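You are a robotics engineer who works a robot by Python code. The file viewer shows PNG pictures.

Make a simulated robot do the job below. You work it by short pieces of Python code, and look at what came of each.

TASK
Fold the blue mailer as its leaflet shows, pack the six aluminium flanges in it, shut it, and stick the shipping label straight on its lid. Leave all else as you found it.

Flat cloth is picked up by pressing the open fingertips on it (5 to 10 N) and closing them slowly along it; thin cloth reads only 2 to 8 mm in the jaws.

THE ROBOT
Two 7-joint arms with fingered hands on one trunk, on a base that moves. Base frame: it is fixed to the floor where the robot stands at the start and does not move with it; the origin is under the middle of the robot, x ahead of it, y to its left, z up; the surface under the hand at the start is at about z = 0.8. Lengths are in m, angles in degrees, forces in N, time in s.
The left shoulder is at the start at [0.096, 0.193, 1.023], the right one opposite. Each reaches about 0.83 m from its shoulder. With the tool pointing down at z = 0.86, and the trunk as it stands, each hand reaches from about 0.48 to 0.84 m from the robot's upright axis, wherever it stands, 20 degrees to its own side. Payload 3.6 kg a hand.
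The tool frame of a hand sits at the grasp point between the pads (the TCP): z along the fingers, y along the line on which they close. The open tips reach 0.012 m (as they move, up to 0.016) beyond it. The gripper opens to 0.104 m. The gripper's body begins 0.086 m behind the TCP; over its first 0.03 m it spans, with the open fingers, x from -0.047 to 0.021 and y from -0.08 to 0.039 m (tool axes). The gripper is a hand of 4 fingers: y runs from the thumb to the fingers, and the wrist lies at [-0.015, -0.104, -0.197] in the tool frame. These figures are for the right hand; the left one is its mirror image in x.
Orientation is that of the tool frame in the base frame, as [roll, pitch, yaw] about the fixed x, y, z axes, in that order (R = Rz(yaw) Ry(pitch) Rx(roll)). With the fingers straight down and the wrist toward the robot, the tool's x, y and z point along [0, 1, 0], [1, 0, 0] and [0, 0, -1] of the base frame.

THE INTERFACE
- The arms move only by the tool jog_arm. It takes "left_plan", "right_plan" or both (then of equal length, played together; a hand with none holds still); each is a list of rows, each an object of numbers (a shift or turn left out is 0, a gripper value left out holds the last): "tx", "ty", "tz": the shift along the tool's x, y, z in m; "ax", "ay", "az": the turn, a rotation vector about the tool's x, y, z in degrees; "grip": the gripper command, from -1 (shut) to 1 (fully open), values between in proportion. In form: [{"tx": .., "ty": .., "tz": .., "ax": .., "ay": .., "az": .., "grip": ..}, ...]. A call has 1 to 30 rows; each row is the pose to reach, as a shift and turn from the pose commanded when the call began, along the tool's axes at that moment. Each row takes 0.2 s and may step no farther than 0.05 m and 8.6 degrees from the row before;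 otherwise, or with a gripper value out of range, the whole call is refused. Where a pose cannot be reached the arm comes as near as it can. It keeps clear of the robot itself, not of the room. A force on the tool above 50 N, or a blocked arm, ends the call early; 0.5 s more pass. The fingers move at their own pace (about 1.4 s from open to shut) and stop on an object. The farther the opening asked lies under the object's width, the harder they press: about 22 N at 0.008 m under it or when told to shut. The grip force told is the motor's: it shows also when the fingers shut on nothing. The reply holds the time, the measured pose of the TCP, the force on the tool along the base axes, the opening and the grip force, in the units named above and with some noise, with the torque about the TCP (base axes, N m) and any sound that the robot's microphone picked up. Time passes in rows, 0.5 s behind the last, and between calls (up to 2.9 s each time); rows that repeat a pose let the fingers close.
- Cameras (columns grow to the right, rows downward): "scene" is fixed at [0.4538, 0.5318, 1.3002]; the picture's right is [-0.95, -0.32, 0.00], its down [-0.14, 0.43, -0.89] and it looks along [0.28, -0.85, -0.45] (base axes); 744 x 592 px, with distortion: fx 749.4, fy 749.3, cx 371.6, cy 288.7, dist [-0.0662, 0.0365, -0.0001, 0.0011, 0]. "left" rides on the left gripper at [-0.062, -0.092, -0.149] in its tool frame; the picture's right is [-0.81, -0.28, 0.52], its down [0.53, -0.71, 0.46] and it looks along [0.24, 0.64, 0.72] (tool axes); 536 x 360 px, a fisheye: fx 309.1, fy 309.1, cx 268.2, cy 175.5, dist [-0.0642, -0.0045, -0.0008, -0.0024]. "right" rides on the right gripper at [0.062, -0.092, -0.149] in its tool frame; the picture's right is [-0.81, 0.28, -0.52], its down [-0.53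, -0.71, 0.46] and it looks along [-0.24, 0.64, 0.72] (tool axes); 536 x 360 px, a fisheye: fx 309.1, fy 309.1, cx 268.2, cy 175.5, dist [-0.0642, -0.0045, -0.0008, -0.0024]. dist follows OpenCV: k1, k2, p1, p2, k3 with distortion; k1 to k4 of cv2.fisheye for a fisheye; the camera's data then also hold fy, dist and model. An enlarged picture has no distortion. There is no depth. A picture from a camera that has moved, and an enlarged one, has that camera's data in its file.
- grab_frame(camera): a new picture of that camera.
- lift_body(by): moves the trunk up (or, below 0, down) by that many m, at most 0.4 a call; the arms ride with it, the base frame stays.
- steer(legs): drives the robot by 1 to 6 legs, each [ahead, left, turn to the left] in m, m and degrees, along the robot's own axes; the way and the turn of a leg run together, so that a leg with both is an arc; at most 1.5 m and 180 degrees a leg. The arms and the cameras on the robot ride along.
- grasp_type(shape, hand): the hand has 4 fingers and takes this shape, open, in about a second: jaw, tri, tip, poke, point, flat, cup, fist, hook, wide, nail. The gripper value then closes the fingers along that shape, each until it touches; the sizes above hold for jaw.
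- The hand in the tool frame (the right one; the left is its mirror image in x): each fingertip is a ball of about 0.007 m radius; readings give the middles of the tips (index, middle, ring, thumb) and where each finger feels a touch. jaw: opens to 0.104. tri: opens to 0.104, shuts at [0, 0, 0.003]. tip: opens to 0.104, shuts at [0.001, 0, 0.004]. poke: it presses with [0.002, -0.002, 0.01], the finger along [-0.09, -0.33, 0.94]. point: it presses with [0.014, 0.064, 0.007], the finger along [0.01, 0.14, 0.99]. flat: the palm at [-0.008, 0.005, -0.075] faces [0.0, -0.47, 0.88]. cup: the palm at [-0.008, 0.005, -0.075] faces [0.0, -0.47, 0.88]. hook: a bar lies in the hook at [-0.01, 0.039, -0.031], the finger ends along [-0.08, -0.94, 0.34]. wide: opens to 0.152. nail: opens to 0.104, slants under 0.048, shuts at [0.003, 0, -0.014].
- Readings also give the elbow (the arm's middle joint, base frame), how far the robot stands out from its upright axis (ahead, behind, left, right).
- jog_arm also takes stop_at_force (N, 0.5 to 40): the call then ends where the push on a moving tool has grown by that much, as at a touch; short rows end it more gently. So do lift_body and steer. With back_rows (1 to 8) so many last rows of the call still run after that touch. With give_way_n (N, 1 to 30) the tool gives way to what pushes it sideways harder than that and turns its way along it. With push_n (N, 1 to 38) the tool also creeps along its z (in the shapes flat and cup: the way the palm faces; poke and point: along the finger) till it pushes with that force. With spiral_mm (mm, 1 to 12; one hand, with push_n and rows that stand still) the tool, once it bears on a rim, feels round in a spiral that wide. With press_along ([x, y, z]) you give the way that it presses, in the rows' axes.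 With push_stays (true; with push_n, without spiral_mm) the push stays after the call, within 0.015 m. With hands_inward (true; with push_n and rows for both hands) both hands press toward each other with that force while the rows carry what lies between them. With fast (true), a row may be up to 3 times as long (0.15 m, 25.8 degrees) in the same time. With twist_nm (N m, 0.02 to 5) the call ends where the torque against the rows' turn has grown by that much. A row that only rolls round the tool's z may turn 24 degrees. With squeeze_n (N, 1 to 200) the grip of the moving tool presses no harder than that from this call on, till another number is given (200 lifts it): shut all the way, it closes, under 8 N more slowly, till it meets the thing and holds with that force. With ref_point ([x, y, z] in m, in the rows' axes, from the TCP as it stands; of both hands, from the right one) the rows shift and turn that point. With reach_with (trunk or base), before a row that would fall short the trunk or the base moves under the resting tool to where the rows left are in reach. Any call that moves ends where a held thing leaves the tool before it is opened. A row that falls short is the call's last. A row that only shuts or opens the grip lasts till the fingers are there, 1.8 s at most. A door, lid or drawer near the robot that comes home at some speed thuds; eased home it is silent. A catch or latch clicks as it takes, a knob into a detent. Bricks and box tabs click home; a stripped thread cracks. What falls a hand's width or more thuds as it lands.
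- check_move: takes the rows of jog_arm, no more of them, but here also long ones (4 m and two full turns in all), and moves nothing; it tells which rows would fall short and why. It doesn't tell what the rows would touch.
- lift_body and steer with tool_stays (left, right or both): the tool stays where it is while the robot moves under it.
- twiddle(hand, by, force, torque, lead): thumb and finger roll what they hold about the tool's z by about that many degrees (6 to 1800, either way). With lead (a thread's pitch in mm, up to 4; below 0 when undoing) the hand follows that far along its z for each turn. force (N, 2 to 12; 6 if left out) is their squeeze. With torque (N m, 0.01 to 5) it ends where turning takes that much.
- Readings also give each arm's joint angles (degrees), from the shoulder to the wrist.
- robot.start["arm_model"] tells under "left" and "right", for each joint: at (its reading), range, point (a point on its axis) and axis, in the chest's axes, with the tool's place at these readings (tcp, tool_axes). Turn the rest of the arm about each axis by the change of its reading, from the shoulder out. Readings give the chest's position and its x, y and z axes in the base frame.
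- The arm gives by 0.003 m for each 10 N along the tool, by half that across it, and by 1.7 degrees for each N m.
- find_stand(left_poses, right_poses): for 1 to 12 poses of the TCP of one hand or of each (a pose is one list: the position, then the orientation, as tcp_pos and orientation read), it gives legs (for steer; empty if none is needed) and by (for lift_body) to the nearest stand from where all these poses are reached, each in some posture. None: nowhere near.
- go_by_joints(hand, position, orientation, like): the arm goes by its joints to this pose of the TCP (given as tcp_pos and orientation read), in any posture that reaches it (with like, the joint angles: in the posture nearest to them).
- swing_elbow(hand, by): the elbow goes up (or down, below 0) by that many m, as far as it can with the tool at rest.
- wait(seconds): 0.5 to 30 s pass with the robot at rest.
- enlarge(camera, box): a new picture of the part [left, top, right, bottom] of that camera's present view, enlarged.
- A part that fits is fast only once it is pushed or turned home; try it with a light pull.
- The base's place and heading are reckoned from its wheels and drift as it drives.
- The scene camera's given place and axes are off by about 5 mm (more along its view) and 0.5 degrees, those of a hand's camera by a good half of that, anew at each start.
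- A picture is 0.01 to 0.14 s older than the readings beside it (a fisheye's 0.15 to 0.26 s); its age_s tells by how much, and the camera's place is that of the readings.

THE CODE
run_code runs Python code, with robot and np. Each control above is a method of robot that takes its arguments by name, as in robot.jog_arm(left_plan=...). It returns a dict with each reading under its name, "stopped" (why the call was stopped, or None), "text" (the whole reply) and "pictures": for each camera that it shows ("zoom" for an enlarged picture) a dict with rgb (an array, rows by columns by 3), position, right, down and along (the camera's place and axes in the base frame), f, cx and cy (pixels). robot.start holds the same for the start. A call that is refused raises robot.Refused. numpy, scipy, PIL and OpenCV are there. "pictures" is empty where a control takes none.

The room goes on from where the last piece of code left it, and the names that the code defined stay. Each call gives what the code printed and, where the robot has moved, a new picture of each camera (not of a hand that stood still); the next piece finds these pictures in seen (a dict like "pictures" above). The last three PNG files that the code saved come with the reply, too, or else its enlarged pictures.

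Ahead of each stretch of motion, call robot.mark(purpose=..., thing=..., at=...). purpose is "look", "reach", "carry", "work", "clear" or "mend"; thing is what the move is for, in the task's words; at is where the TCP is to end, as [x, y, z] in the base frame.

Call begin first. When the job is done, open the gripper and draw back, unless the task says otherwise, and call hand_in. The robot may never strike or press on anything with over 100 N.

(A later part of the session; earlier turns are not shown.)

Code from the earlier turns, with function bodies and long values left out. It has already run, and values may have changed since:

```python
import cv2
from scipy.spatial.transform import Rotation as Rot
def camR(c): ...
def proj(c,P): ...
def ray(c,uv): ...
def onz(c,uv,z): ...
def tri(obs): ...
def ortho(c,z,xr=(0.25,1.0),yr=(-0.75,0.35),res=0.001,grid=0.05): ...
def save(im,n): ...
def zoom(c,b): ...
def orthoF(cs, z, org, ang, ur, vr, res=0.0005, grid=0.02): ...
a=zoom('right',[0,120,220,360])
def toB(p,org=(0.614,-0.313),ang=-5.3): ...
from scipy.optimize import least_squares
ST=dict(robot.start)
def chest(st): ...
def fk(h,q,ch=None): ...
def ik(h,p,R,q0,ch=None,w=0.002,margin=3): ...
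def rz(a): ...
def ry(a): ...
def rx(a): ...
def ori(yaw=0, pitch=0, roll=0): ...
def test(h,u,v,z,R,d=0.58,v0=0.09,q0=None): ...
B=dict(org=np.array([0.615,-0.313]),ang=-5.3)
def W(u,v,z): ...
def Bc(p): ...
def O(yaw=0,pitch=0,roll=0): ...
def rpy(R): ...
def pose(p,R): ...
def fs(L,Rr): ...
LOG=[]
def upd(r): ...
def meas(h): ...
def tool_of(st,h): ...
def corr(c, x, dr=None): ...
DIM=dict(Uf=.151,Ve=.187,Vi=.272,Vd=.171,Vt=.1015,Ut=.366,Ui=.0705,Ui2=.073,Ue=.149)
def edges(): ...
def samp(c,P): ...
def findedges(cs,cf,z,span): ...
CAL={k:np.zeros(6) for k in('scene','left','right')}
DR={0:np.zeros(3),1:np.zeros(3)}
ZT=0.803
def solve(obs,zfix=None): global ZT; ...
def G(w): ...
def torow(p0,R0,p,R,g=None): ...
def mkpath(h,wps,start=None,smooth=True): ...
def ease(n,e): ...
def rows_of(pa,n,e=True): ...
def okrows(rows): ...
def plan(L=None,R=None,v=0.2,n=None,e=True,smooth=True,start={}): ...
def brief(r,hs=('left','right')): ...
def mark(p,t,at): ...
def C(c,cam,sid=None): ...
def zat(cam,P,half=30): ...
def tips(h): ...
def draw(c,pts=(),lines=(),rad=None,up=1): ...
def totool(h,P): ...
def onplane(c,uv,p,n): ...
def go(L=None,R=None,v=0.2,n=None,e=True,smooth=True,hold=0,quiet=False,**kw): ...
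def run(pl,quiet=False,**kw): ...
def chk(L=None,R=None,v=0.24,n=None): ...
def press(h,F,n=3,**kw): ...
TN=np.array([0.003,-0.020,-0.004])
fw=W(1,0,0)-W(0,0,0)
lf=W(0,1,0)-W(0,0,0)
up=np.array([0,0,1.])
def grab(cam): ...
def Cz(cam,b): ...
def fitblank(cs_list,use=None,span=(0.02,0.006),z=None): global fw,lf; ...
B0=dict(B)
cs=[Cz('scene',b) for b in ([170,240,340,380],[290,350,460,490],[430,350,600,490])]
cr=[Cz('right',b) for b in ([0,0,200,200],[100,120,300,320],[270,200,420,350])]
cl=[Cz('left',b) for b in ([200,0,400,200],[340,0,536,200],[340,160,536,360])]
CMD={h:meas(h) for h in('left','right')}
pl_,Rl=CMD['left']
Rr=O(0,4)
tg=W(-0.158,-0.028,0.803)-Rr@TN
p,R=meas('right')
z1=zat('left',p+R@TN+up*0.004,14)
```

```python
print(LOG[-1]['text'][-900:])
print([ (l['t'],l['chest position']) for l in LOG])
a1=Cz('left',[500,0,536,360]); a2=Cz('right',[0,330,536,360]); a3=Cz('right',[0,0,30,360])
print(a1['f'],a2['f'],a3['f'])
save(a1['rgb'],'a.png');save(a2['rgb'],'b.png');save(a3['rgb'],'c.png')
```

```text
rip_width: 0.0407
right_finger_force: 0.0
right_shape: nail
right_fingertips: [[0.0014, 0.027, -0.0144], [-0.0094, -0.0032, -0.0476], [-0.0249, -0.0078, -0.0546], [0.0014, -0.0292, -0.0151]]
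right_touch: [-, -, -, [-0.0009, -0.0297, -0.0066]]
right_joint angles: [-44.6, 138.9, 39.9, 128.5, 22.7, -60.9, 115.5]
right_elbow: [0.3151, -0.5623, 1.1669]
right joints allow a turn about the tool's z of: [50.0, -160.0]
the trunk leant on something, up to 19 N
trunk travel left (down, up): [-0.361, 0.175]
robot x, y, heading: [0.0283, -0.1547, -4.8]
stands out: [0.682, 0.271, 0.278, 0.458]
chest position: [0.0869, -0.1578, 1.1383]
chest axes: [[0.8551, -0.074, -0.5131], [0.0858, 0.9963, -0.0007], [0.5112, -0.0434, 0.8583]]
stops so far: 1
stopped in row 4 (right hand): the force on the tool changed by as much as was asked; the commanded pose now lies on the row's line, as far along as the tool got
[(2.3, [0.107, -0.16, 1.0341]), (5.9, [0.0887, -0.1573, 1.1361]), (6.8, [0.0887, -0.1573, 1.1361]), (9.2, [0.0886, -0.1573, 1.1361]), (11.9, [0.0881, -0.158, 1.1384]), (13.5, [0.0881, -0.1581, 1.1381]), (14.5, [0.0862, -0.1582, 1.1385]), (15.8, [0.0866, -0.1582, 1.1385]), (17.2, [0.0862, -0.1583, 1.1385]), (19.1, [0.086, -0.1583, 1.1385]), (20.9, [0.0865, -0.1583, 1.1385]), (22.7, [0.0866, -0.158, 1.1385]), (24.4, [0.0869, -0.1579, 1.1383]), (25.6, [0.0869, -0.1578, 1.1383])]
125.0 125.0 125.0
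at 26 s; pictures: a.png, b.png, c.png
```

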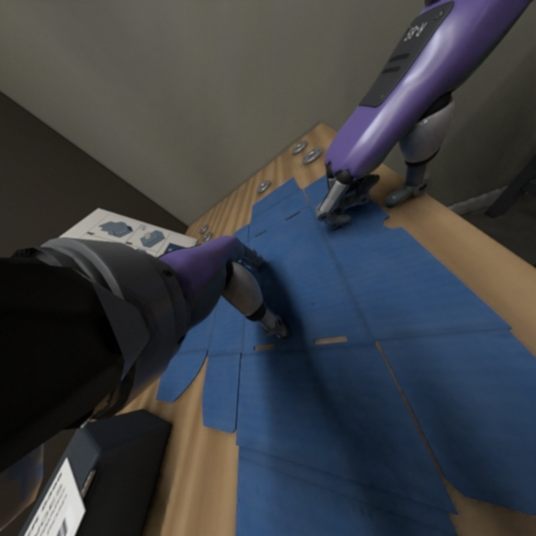

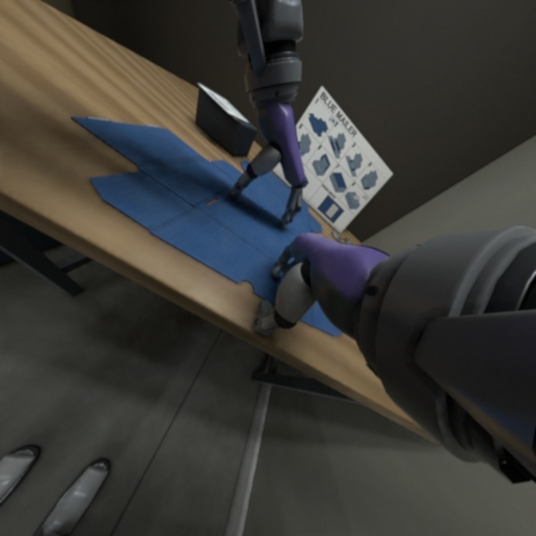

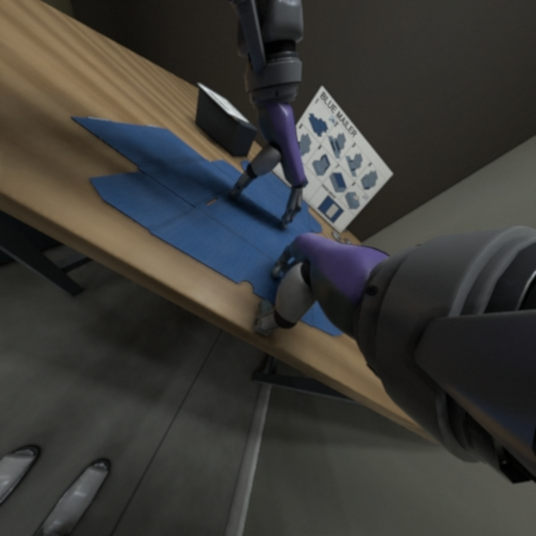

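```python
def Tb(p): return toB(p,B0['org'],B0['ang'])
ac=corr(a,CAL['right'],DR[0])
for uv in[(118,484),(135,488),(82,534),(110,534),(298,531),(310,533)]: print(uv,Tb(onz(ac,uv,0)).round(3))
for uv in[(487,212),(497,218),(535,150),(535,190)]: print(uv,Tb(onz(a1,uv,0)).round(3))
for uv in[(100,462),(35,448)]: print('foot',uv,Tb(onz(a2,uv,0)).round(3))
print('robot',Tb(np.r_[ST['robot x, y, heading'][:2],0]))
im=np.hstack([cv2.resize(a1['rgb'][90:290,336:536],(600,600),interpolation=cv2.INTER_CUBIC),cv2.resize(a['rgb'][336:536,0:350],(1050,600),interpolation=cv2.INTER_CUBIC)])
save((255*(im/255.)**0.55).astype(np.uint8),'a.png')
```

```text
(118, 484) [-0.844 -0.019  0.   ]
(135, 488) [-0.844 -0.054  0.   ]
(82, 534) [-0.896 -0.02   0.   ]
(110, 534) [-0.891 -0.067  0.   ]
(298, 531) [-0.85 -0.45  0.  ]
(310, 533) [-0.849 -0.482  0.   ]
(487, 212) [-0.87  -0.492  0.   ]
(497, 218) [-0.868 -0.439  0.   ]
(535, 150) [-1.22  -0.781  0.   ]
(535, 190) [-1.043 -0.529  0.   ]
foot (100, 462) [-0.513  0.015  0.   ]
foot (35, 448) [-0.512  0.201  0.   ]
robot [-0.6016  0.1039  0.    ]
at 26 s; pictures: a.png
```

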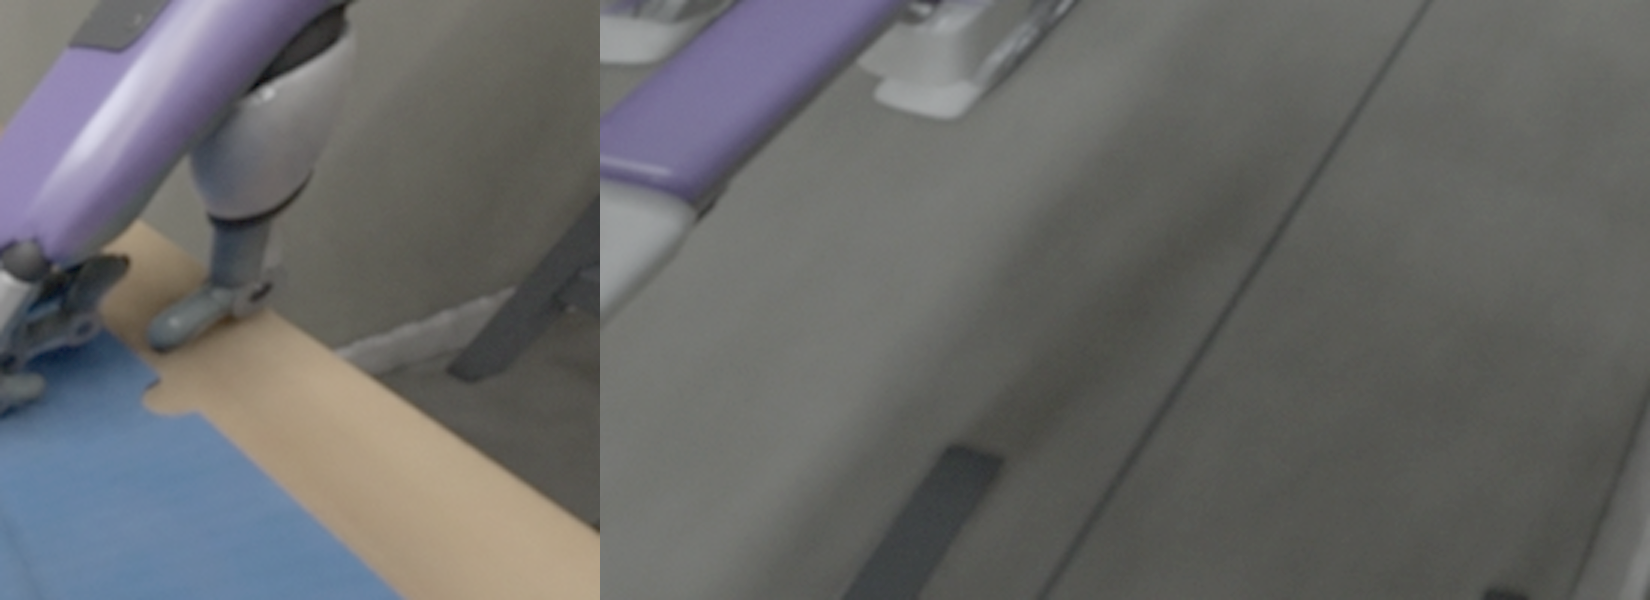

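```python
mark('mend','blue mailer',meas('right')[0])
r=upd(robot.steer(legs=[[0.035,0.04,0]],tool_stays='both')); brief(r); print(ST['robot x, y, heading'],ST['chest position'],ST['stands out'])
CMD={h:meas(h) for h in('left','right')}
```

```text
L uvz [ 20.8  36.1 811. ] ypr [-75.    1.5   0.7] F [ 3.5  2.1 23.7] w 0.0964 gf 0.2 q [95, 5, -67, 60, 75, -59, -30] elb [-0.2   0.35  1.  ]
R uvz [-139.6  -32.2  794.5] ypr [-0.   4.3 -0.1] F [ 0.  -0.4  1. ] w 0.0407 gf 0.1 q [-42, 129, 34, 136, 16, -61, 113] elb [-0.3  -0.27  1.17]
  t | 28.1 | left_still pressing with: 25 | left_touch: [-, [0.0088, 0.0665, 0.0096], -, [-0.003, -0.0646, 0.0074]] | right_touch: [-, -, -, [-0.0008, -0.0296, -0.0071]] | the trunk leant on something, up to 17 N
[0.0637, -0.1181, -5.1] [0.1226, -0.1223, 1.1392] [0.649, 0.271, 0.273, 0.499]
at 29 s; pictures: scene, left
```

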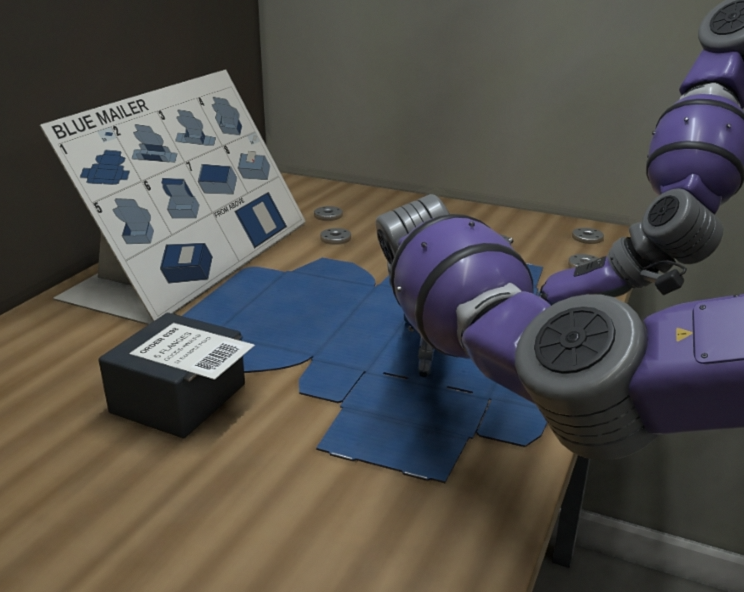

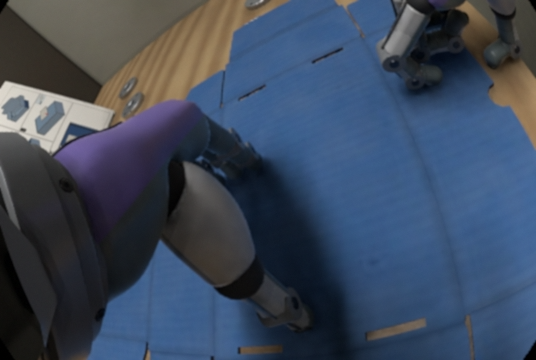

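```python
p,R=CMD['right']
mark('work','blue mailer front wall',p+fw*0.015)
r=go(R=[(p+fw*0.015,R)],n=5,e=False,hold=1,push_n=4,stop_at_force=11)
brief(r,['left'])
p,R=meas('right'); print('nail',Bc(p+R@TN)*1000,ST['right_fingertips'])
z1=zat('left',p+R@TN+up*0.004,14);save(draw(z1,[p+R@TN]),'b.png')
z1=zat('right',p+R@TN,60); save(draw(z1,[p+R@TN],[[W(-0.151,-0.1,0.802),W(-0.151,0.0,0.802)]]),'a.png')
```

```text
R uvz [-131.1  -32.4  793.8] ypr [ 0.1  3.6 -0.1] F [-4.2 -0.3  1.5] w 0.0416 gf 0.1 q [-42, 130, 35, 134, 18, -59, 112] elb [-0.3  -0.27  1.17]
  t | 31.0 | left_still pressing with: 25 | left_touch: [-, [0.008, 0.0594, 0.0116], -, [-0.0029, -0.0648, 0.007]] | right_touch: [[0.005, 0.0244, -0.0058], -, -, [-0.0024, -0.024, -0.0073]] | right joints allow a turn about the tool's z of: [90.0, -200.0] | stopped in row 6 (right hand): the force on the tool changed by as much as was asked; the commanded pose now lies on the row's line, as far along as the tool got
L uvz [ 21.2  34.3 812.8] ypr [-75.1   1.9   0.7] F [ 4.1 -1.6 23.9] w 0.0948 gf 0.1 q [95, 5, -66, 60, 75, -58, -30] elb [-0.2   0.35  1.  ]
  t | 31.0 | left_still pressing with: 25 | left_touch: [-, [0.008, 0.0594, 0.0116], -, [-0.0029, -0.0648, 0.007]] | right_touch: [[0.005, 0.0244, -0.0058], -, -, [-0.0024, -0.024, -0.0073]] | right joints allow a turn about the tool's z of: [90.0, -200.0] | stopped in row 6 (right hand): the force on the tool changed by as much as was asked; the commanded pose now lies on the row's line, as far along as the tool got
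nail [-151.3044  -29.4598  796.5311] [[0.0014, 0.027, -0.0144], [-0.0094, -0.0032, -0.0476], [-0.0249, -0.0078, -0.0546], [0.0009, -0.0295, -0.0151]]
at 34 s; pictures: scene, right, b.png, a.png
```

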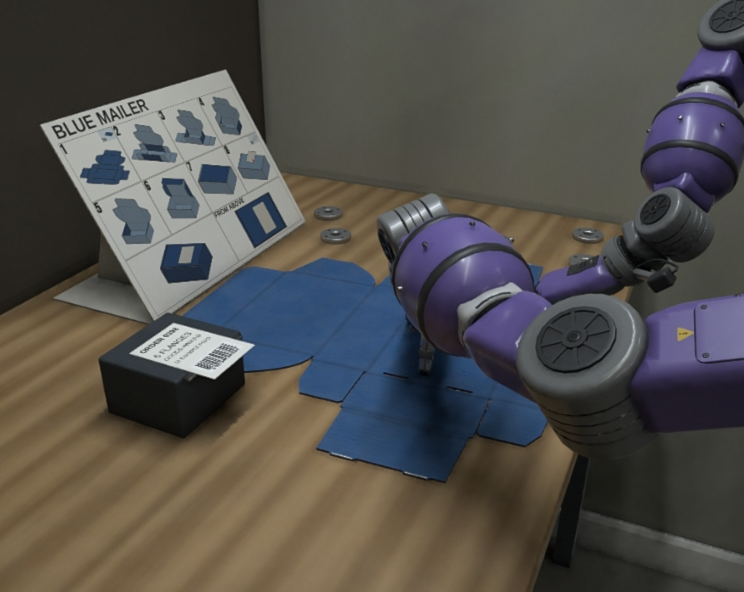

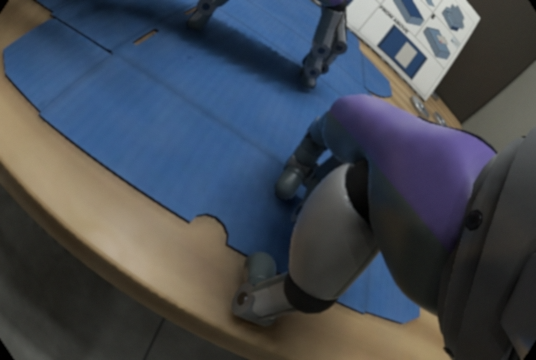

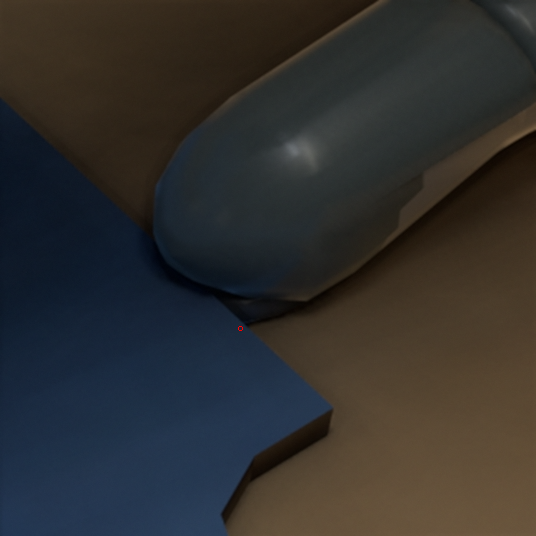

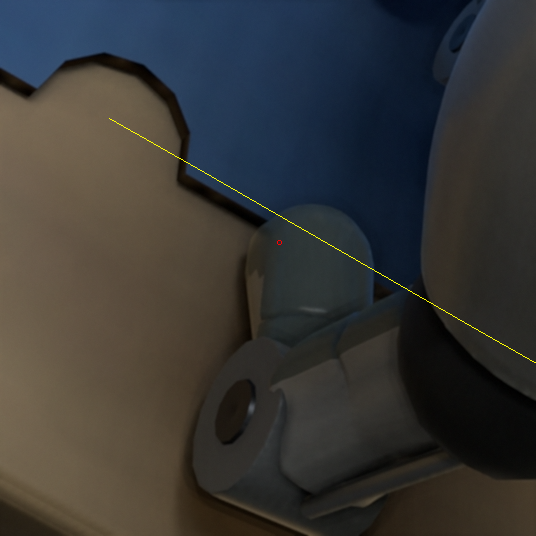

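```python
p,R=CMD['right']; n0=p+R@TN; R2=O(0,6.5)
mark('work','blue mailer front wall',n0+up*0.012-R2@TN)
rows=[torow(p,R,n0+fw*0.001-R2@TN,R2)]*3+[torow(p,R,n0+fw*(0.001+z*z/0.15)+up*z-R2@TN,R2) for z in(0.0015,0.003,0.005,0.007,0.0095,0.012)]
r=run({'right_plan':rows},push_n=10,press_along=[float(x) for x in R.T@fw])
p,R=meas('right'); print('nail',Bc(p+R@TN)*1000,ST['right_fingertips'])
z1=zat('left',p+R@TN+up*0.004,30);save(draw(z1,[p+R@TN]),'b.png')
```

```text
R uvz [-130.6  -31.8  805.7] ypr [-0.1  6.4 -0.1] F [-9.9 -1.7 -0.5] w 0.0414 gf 0.0 q [-41, 128, 35, 136, 15, -61, 113] elb [-0.3  -0.27  1.17]
  t | 36.8 | left_still pressing with: 25 | left_touch: [-, [0.0082, 0.0616, 0.0119], -, [-0.0041, -0.0634, 0.0086]] | right_touch: [-, -, -, [0.0026, -0.0241, -0.0069]] | right joints allow a turn about the tool's z of: [90.0, -360.0]
nail [-150.9374  -28.7639  807.4405] [[0.0014, 0.027, -0.0144], [-0.0094, -0.0032, -0.0476], [-0.0249, -0.0078, -0.0546], [0.0046, -0.0294, -0.0146]]
at 38 s; pictures: scene, right, b.png
```

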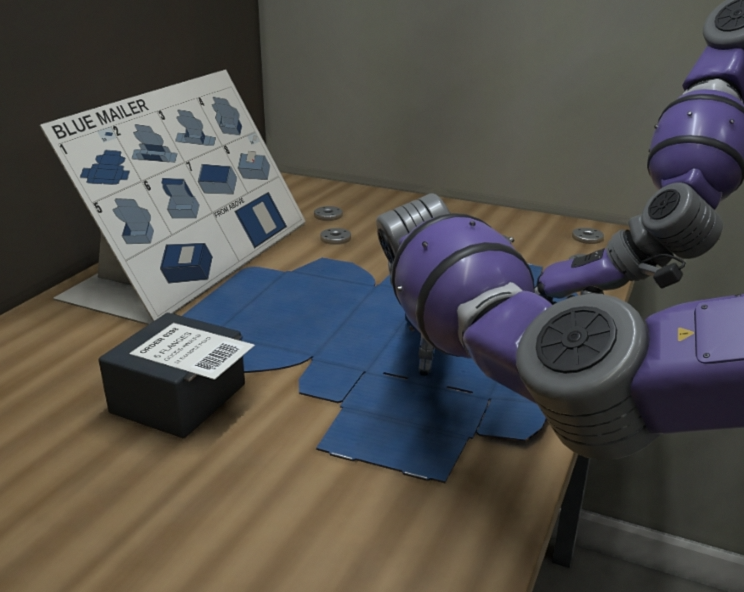

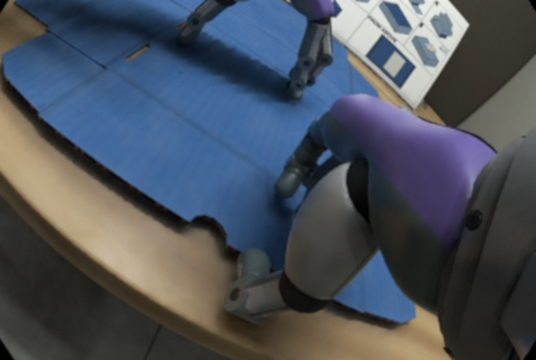

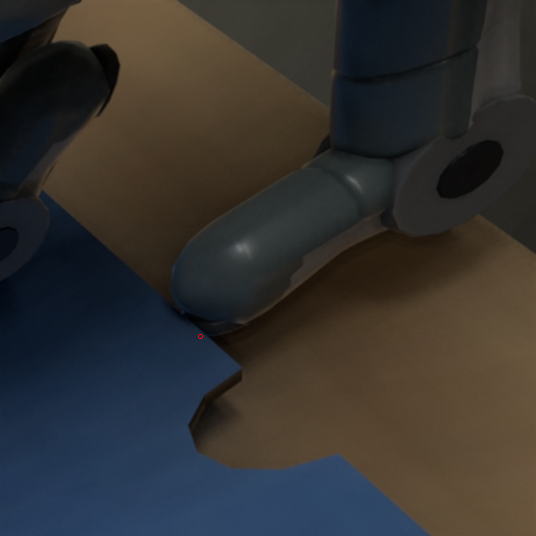

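```python
p,R=CMD['right']; n0=p+R@TN; th0=np.radians(8.3); rad=0.0755
cen=n0+rad*(np.cos(th0)*fw-np.sin(th0)*up)
def arcp(t,r_=rad): t=np.radians(t); return cen+r_*(-np.cos(t)*fw+np.sin(t)*up)
rows=[torow(p,R,arcp(t)-R@TN,R) for t in(11,15,20,26,32,38,44,50,55)]
mark('work','blue mailer front wall',arcp(55)-R@TN)
d=np.cos(np.radians(28))*fw-np.sin(np.radians(28))*up
r=run({'right_plan':rows},push_n=8,press_along=[float(x) for x in R.T@d])
p,R=meas('right'); print('nail',Bc(p+R@TN)*1000,ST['right_fingertips'],Bc(cen))
z1=zat('left',p+R@TN+up*0.004,50);save(draw(z1,[p+R@TN]),'b.png')
```

```text
R uvz [-90.8 -32.7 856.7] ypr [-0.2  6.5  0.1] F [ 0.1 -0.4 -0.7] w 0.0394 gf 0.0 q [-31, 129, 37, 133, 29, -56, 106] elb [-0.31 -0.27  1.21]
  t | 41.2 | left_still pressing with: 25 | left_touch: [-, [0.0077, 0.0625, 0.0112], -, [-0.0044, -0.064, 0.0077]] | right joints allow a turn about the tool's z of: [100.0, -190.0]
nail [-111.1243  -29.6287  858.4155] [[0.0014, 0.027, -0.0144], [-0.0094, -0.0032, -0.0476], [-0.0249, -0.0078, -0.0546], [0.0018, -0.0277, -0.0149]] [-0.0762 -0.0288  0.7965]
at 42 s; pictures: scene, right, b.png
```

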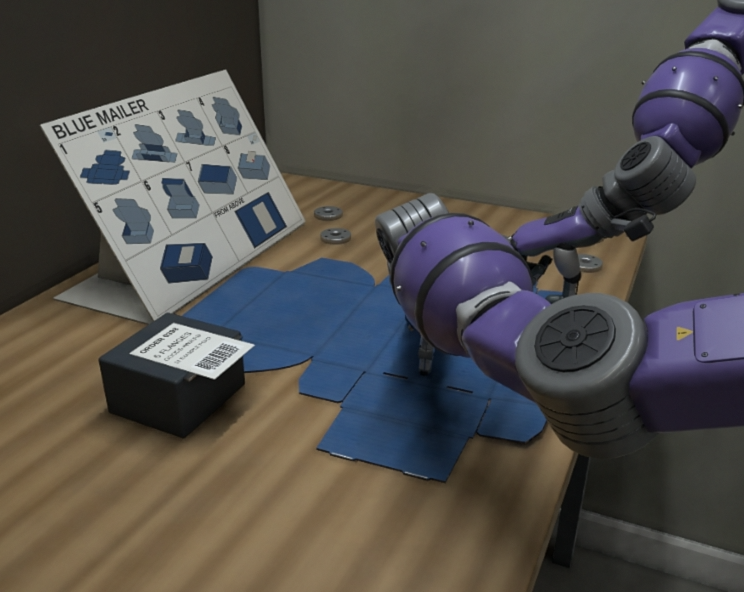

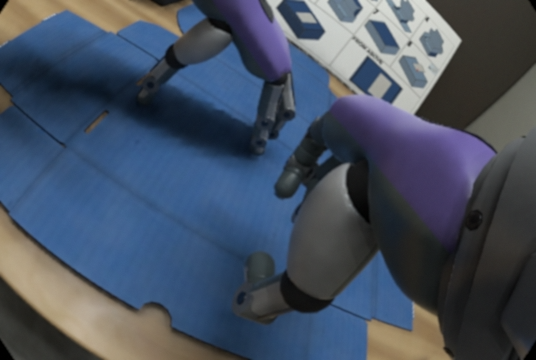

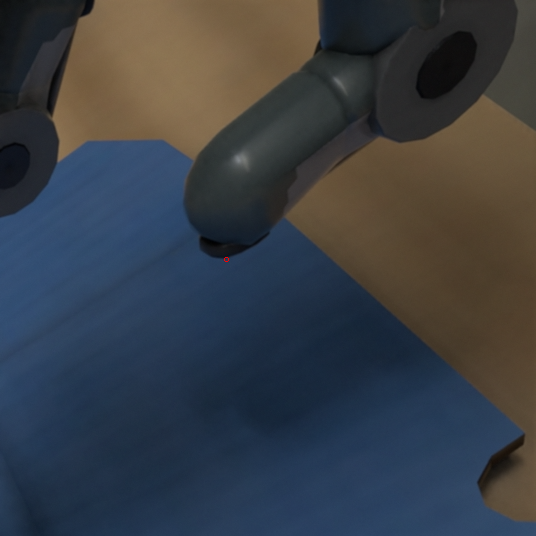

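```python
ZM=0.8008; TH=0.003
def T4(R=np.eye(3),t=(0,0,0)): M=np.eye(4); M[:3,:3]=R; M[:3,3]=t; return M
def hinge(pt,axis,ang):
    R=Rot.from_rotvec(np.array(axis,float)*np.radians(ang)).as_matrix(); pt=np.array([pt[0]/1000,pt[1]/1000,0]); return T4(R,pt-R@pt)
ANG=dict(F=0,K=0,L=0,T=0,eFL=0,eFR=0,eKL=0,eKR=0,dL=0,dR=0,sL=0,sR=0,bL=0,bR=0,iL=0,iR=0)
def boxT(A):
    T={'floor':T4(rz(B['ang']),[B['org'][0],B['org'][1],ZM])}
    T['F']=T['floor']@hinge((-76,0),(0,1,0),A['F']); T['K']=T['floor']@hinge((76,0),(0,-1,0),A['K'])
    T['L']=T['K']@hinge((151.5,0),(0,-1,0),A['L']); T['T']=T['L']@hinge((298,0),(0,-1,0),A['T'])
    for n,s in(('L',1),('R',-1)):
        T['eF'+n]=T['F']@hinge((0,s*115),(s,0,0),A['eF'+n]); T['eK'+n]=T['K']@hinge((0,s*115),(s,0,0),A['eK'+n])
        T['d'+n]=T['L']@hinge((0,s*106),(s,0,0),A['d'+n])
        T['s'+n]=T['floor']@hinge((0,s*118.5),(s,0,0),A['s'+n]); T['b'+n]=T['s'+n]@hinge((0,s*193),(s,0,0),A['b'+n]); T['i'+n]=T['b'+n]@hinge((0,s*200),(s,0,0),A['i'+n])
    return T
POLY={'floor':[(-76,-118.5),(-76,118.5),(76,118.5),(76,-118.5)],
'F':[(-76,-115),(-151,-115),(-151,-11),(-140,0),(-151,11),(-151,115),(-76,115)],'K':[(76,-115),(151.5,-115),(151.5,115),(76,115)],
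'L':[(151.5,-107),(298,-107),(298,107),(151.5,107)],'T':[(298,-102),(348,-102),(363,-96),(368.8,-82),(368.8,82),(363,96),(348,102),(298,102)]}
for n,s in(('L',1),('R',-1)):
    e=[(79,115),(79,183),(83,186.7),(133,186.7),(145.5,163),(149,115)]
    POLY['eF'+n]=[(-u,s*v) for u,v in e]; POLY['eK'+n]=[(u,s*v) for u,v in e]
    POLY['d'+n]=[(u,s*v) for u,v in[(153,106),(156,120),(166,137),(190,157),(216,172),(270,172),(292,106)]]
    POLY['s'+n]=[(u,s*v) for u,v in[(-77.5,118.5),(-77.5,193),(77.5,193),(77.5,118.5)]]
    POLY['b'+n]=[(u,s*v) for u,v in[(-73.5,193),(-73.5,200),(73.5,200),(73.5,193)]]
    POLY['i'+n]=[(u,s*v) for u,v in[(-73.5,200),(-70.5,272.3),(-55,272.3),(-53,275.5),(-27,275.5),(-25,272.3),(25,272.3),(27,275.5),(53,275.5),(55,272.3),(70.5,272.3),(73.5,200)]]
def bp(name,u,v,w=0,A=None):
    return (boxT(A or ANG)[name]@np.array([u/1000,v/1000,w/1000,1]))[:3]
def boxlines(A=None,names=None,w=1.5):
    T=boxT(A or ANG); out=[]
    for n in names or POLY:
        P=np.array([(u/1000,v/1000,w/1000,1) for u,v in POLY[n]+POLY[n][:1]]); out.append((P@T[n].T)[:,:3])
    return out
def fitang(keys,obsl,A=None):
    # obsl: (cam, uv, panel, (u,v,w))
    A=A or ANG
    def f(x):
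        A2=dict(A); A2.update(zip(keys,x)); r=[]
        for c,uv,pn,q in obsl:
            P=bp(pn,*q,A=A2); r+=list(np.cross(P-c['position'],ray(c,uv))*1000)
        return r
    s=least_squares(f,[A[k] for k in keys]); A.update(zip(keys,s.x)); print(dict(zip(keys,s.x.round(1))),'res mm',np.linalg.norm(s.fun.reshape(-1,3),axis=1).round(1))
cs=[Cz('scene',b) for b in ([170,240,340,380],[290,350,460,490],[430,350,600,490])]
fitblank([cs],use=lambda o:o[2]!='Uf' and not(o[2]=='Ve' and Bc(onz(o[0],o[1],ZT))[0]<0),span=(0.008,0.005))
c1=Cz('scene',[460,360,580,460]); c2=Cz('left',[380,20,536,260]); c3=Cz('right',[0,130,260,360])
A1=dict(ANG,F=10)
for c,n in((c1,'a'),(c2,'b'),(c3,'c')): save(draw(c,lines=boxlines(A1,['floor','F','eFL','eFR','sL','sR'])),n+'.png')
```

```text
blank [ 0.6246 -0.3146 -3.0268] n 35 {'Vi': -0.3, 'Ut': -0.2, 'Ui2': 0.2, 'Vt': -0.1, 'Vd': -0.2, 'Ve': 0.2, 'Ui': 0.4}
at 48 s; pictures: a.png, b.png, c.png
```

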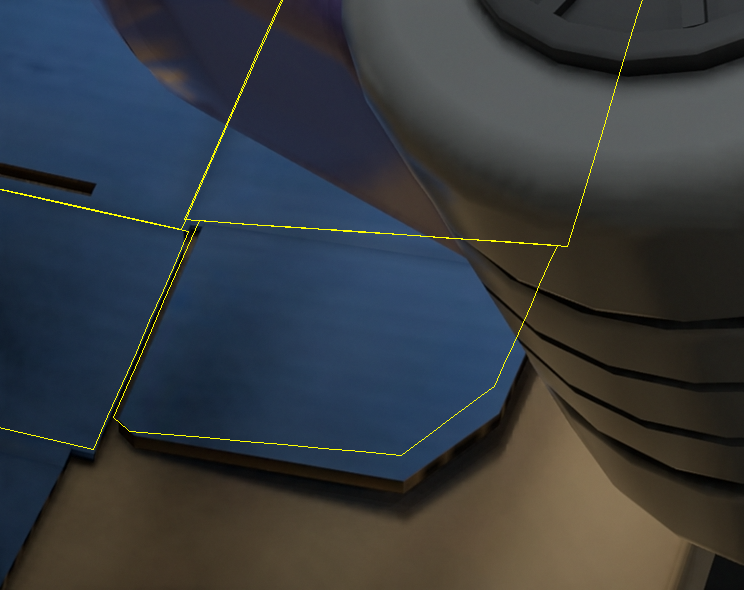

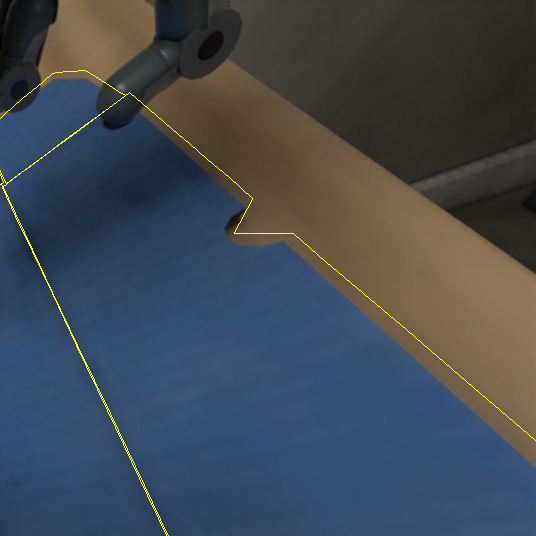

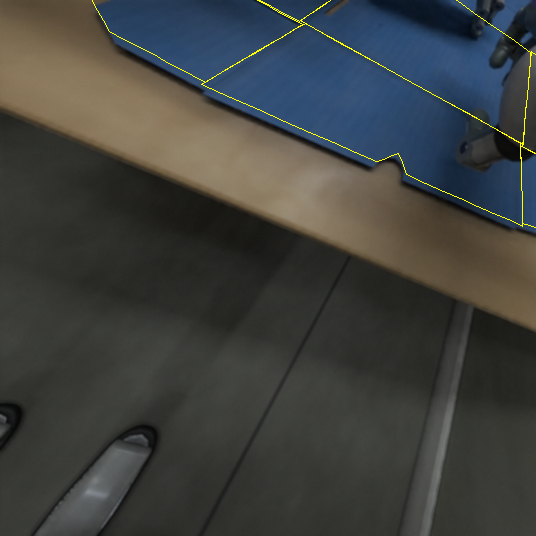

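```python
ANG['F']=4.5
Rr=O(0,12); TC=np.array([0.0014,-0.0292,-0.0151])
tg=W(-0.168,-0.045,0.8085)-Rr@TC
mark('mend','blue mailer front wall',tg+fw*0.008)
r=go(R=[(tg+up*0.022+fw*0.004,Rr),(tg,Rr)],v=0.1)
r=go(R=[(tg+fw*0.018,Rr)],v=0.02,e=False,stop_at_force=4)
p,R=meas('right'); print('tc',Bc(p+R@TC)*1000,ST['right_fingertips'])
z1=zat('left',p+R@TN+up*0.004,20);save(draw(z1,[p+R@TN]),'b.png')
```

```text
R uvz [-135.7  -46.7  799.8] ypr [-0.1 12.1 -0.1] F [ 0.   0.  -0.2] w 0.0394 gf 0.0 q [-46, 123, 34, 137, 2, -64, 115] elb [-0.32 -0.28  1.15]
  t | 50.5 | left_still pressing with: 25 | left_touch: [-, [0.0077, 0.0618, 0.0108], -, [-0.0041, -0.0631, 0.008]] | right joints allow a turn about the tool's z of: [80.0, -330.0]
R uvz [-129.8  -47.1  800.2] ypr [-0.1 12.1 -0.1] F [-2.2 -0.1  0.1] w 0.0414 gf 0.1 q [-46, 124, 34, 136, 2, -64, 115] elb [-0.32 -0.29  1.15]
  t | 52.1 | left_still pressing with: 25 | left_touch: [-, [0.0078, 0.0626, 0.0113], -, [-0.0038, -0.0629, 0.0075]] | right_touch: [-, -, -, [0.0004, -0.0216, -0.0133]] | right joints allow a turn about the tool's z of: [80.0, -330.0] | stopped in row 4 (right hand): the force on the tool changed by as much as was asked; the commanded pose now lies on the row's line, as far along as the tool got
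tc [-161.5608  -45.6247  808.8412] [[0.001, 0.0282, -0.0142], [-0.0094, -0.0032, -0.0476], [-0.0249, -0.0078, -0.0546], [0.0008, -0.0277, -0.0153]]
at 53 s; pictures: scene, right, b.png
```

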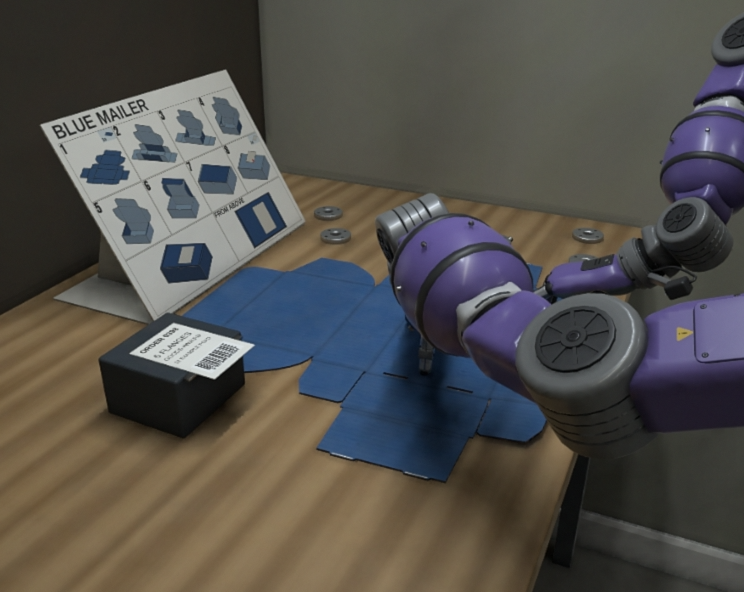

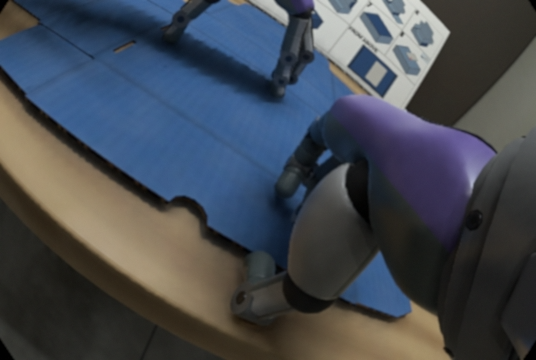

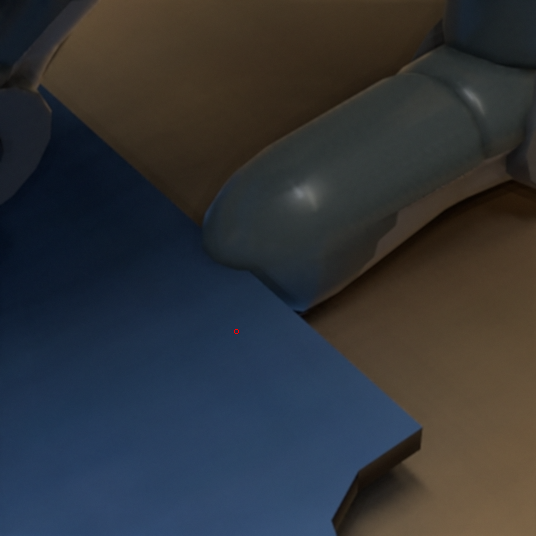

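```python
p,R=CMD['right']; TB=np.array([0.0004,-0.0216,-0.0133]); n0=p+R@TB; th0=np.radians(4.5)
cen=n0+rad*(np.cos(th0)*fw-np.sin(th0)*up); print(Bc(cen))
mark('work','blue mailer front wall',arcp(110)-R@TB)
def seg(ts,F,da,hold=3):
    p,R=CMD['right']; n1=p+R@TB; q=n1-cen; t1=np.degrees(np.arctan2(q@up,-q@fw)); off=n1-arcp(t1)
    rows=[torow(p,R,arcp(t)+off-R@TB,R) for t in ts]; rows+=rows[-1:]*hold
    d=np.cos(np.radians(da))*fw-np.sin(np.radians(da))*up
    r=run({'right_plan':rows},push_n=F,press_along=[float(x) for x in R.T@d])
    p,R=meas('right'); q=p+R@TB-cen; t=np.arctan2(q@up,-q@fw); Fm=np.array(ST.get('right_mean force',ST['right_contact_force']))
    print('theta',np.degrees(t),'r',np.linalg.norm(q),'Fperp',-Fm@(np.sin(t)*fw+np.cos(t)*up),'Fcomp',Fm@(-np.cos(t)*fw+np.sin(t)*up))
seg([5,7,11,16,21,25],7,15)
```

```text
[-0.0785 -0.0466  0.8028]
R uvz [-123.3  -47.3  824.7] ypr [ 0.1 12.  -0. ] F [-9.3 -1.4  0. ] w 0.0416 gf 0.1 q [-40, 122, 34, 138, 8, -62, 112] elb [-0.33 -0.29  1.16]
  t | 56.5 | left_mean force: [2.04, 1.33, 23.87] | left_still pressing with: 25 | left_touch: [-, [0.0077, 0.0623, 0.0104], -, [-0.004, -0.0641, 0.0077]] | right_mean force: [-7.8, -0.66, 0.1] | right_touch: [-, -, -, [0.0047, -0.0234, -0.0119]] | right joints allow a turn about the tool's z of: [80.0, -340.0]
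theta 23.906003445411525 r 0.07518167572204672 Fperp 3.0508984820949507 Fcomp 7.129565580382522
at 57 s; pictures: scene, right
```

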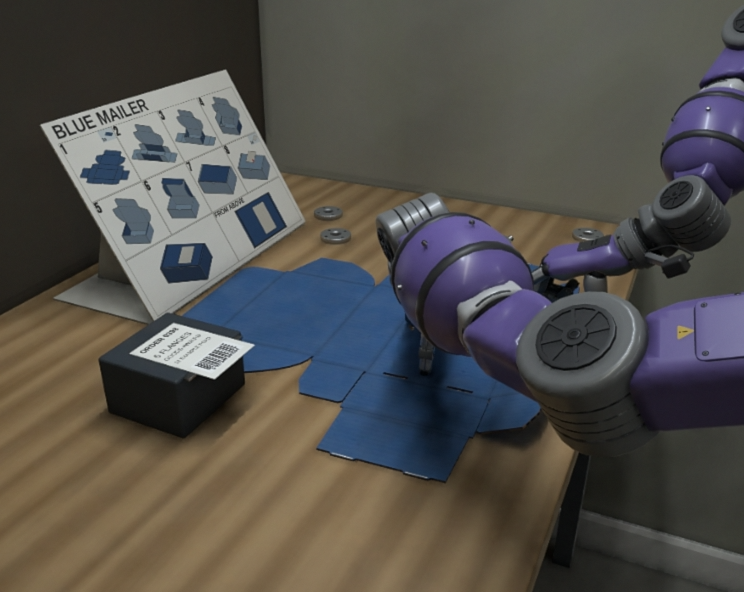

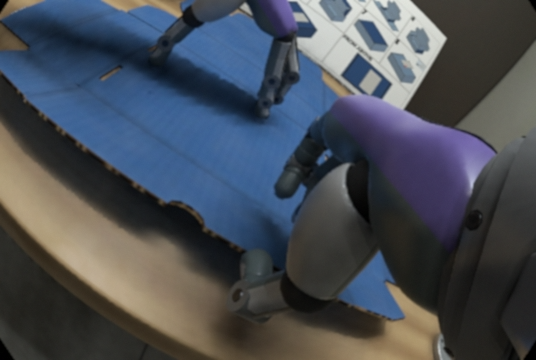

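```python
seg([28,34,41,48,55,61,65],5,33)
z1=zat('left',meas('right')[0]+R@TB,45);save(z1['rgb'],'b.png')
```

```text
R uvz [-88.  -46.9 864.1] ypr [ 0.  12.3 -0.1] F [-2.9  0.  -0.6] w 0.0415 gf 0.0 q [-32, 124, 36, 134, 20, -57, 106] elb [-0.33 -0.28  1.2 ]
  t | 61.3 | left_mean force: [1.71, 1.65, 25.15] | left_still pressing with: 25 | left_touch: [-, [0.0081, 0.0622, 0.0112], -, [-0.0038, -0.064, 0.008]] | right_mean force: [-3.07, -0.01, -1.83] | right_touch: [-, -, -, [0.0011, -0.0216, -0.0079]] | right joints allow a turn about the tool's z of: [100.0, -360.0]
theta 64.37577252475182 r 0.07734746341676765 Fperp 3.555141754814689 Fcomp -0.324425686362776
at 63 s; pictures: scene, right, b.png
```

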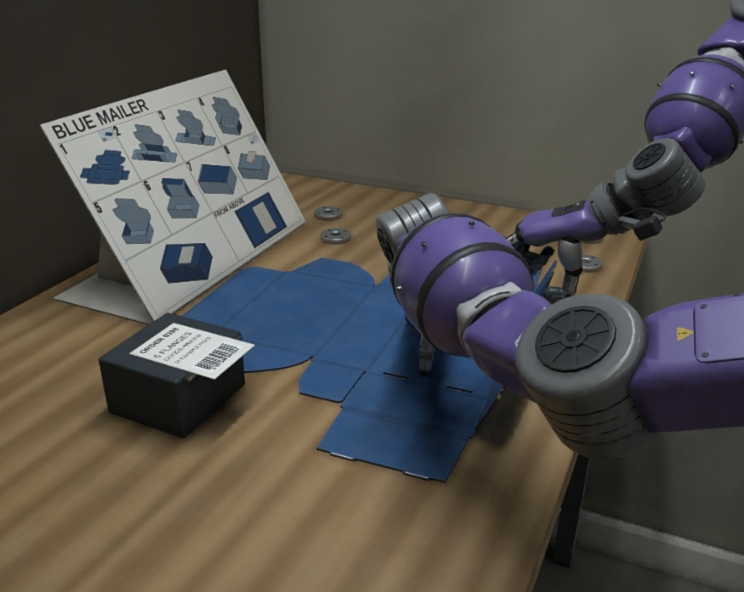

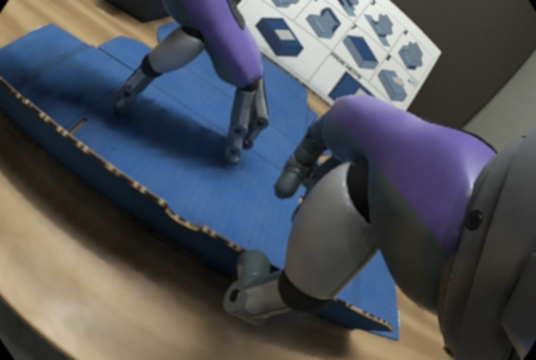

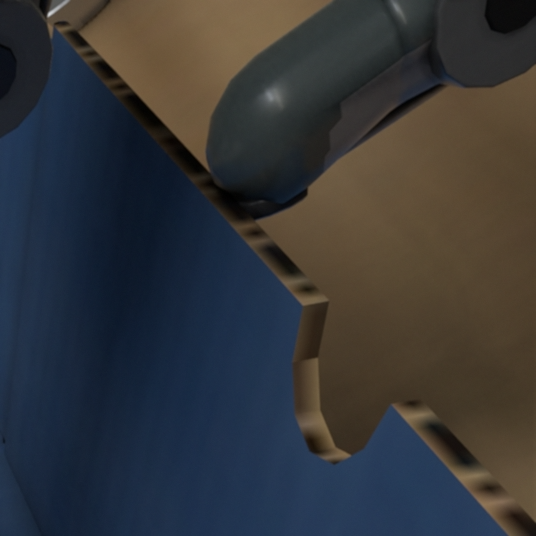

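```python
p,R=CMD['right']; TN2=np.array([0.001,-0.0216,-0.0079]); cen[2]=0.8015
q=p+R@TN2-cen; print(np.degrees(np.arctan2(q@up,-q@fw)),np.linalg.norm(q-(q@lf)*lf),q@lf)
rn=np.linalg.norm(q-(q@lf)*lf)
wp=[(arcp(t,r_)+lf*dv-R@TN2,R) for t,r_,dv in[(72,rn-0.003,0),(86,rn-0.007,-0.004),(98,0.061,-0.018),(109,0.059,-0.028),(119,0.059,-0.028)]]
r=go(R=wp,v=0.05,hold=3)
Fm=np.array(ST['right_mean force']); t=np.radians(120); print('Fperp',-Fm@(np.sin(t)*fw+np.cos(t)*up))
z1=zat('left',meas('right')[0]+R@TB,70);save(draw(z1,lines=boxlines(dict(ANG,F=120),['F','eFR','floor'])),'b.png')
```

```text
63.825239284400276 0.07322441451390632 0.0007593842696505364
R uvz [-26.6 -74.6 851.5] ypr [-0.1 12.1 -0.1] F [-4.2  0.1  1.9] w 0.0408 gf 0.0 q [-34, 127, 37, 120, 22, -45, 103] elb [-0.31 -0.27  1.19]
  t | 67.3 | left_mean force: [1.86, 1.92, 25.35] | left_still pressing with: 25 | left_touch: [-, [0.0085, 0.0617, 0.0113], -, [-0.003, -0.0619, 0.0077]] | right_mean force: [-3.84, 1.23, 1.29] | right_touch: [-, -, -, [0.0002, -0.0228, -0.0073]] | right joints allow a turn about the tool's z of: [110.0, -170.0]
Fperp 4.022144330793364
at 69 s; pictures: scene, right, b.png
```

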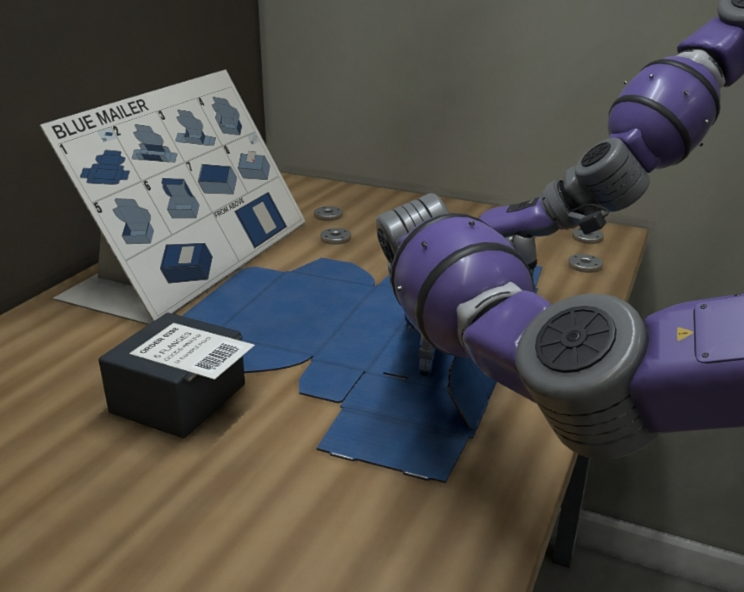

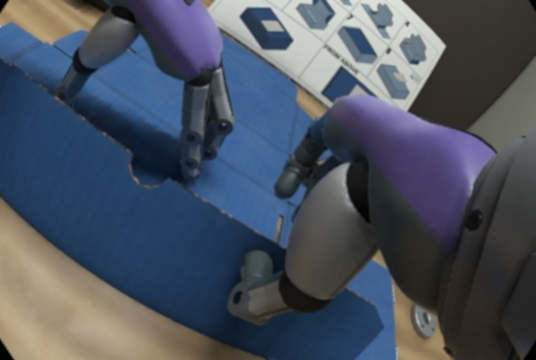

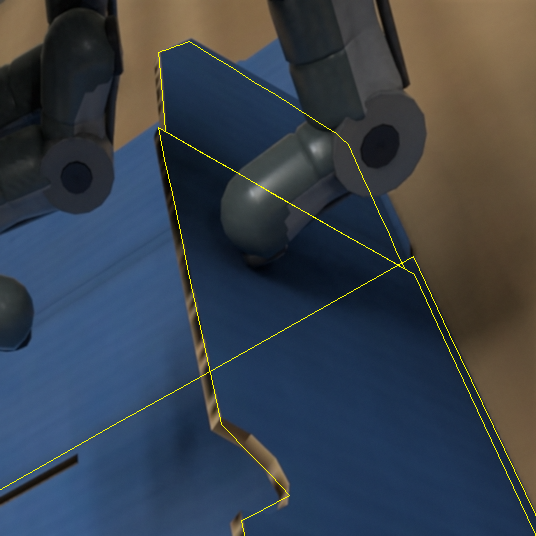

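```python
wp=[(arcp(t,r_)+lf*dv-R@TN2,R) for t,r_,dv in[(100,0.061,-0.028),(72,0.066,-0.028)]]
mark('clear','blue mailer front wall',wp[-1][0])
r=go(R=wp,v=0.06)
z1=zat('left',W(-0.076,-0.04,0.86),70);save(draw(z1,lines=boxlines(dict(ANG,F=90),['F','eFR','floor'])),'b.png')
z2=zat('scene',W(-0.076,0.16,0.84),50);save(draw(z2,lines=boxlines(dict(ANG,F=90),['F','eFL','floor'])),'a.png')
```

```text
R uvz [-73.2 -75.3 862.7] ypr [ 0.  12.2 -0.1] F [0.1 0.4 0. ] w 0.0404 gf 0.1 q [-30, 120, 34, 130, 20, -51, 102] elb [-0.35 -0.3   1.19]
  t | 70.9 | left_still pressing with: 25 | left_touch: [-, [0.0076, 0.0627, 0.0115], -, [-0.0043, -0.0643, 0.0079]] | right joints allow a turn about the tool's z of: [100.0, -360.0]
at 74 s; pictures: scene, right, b.png, a.png
```

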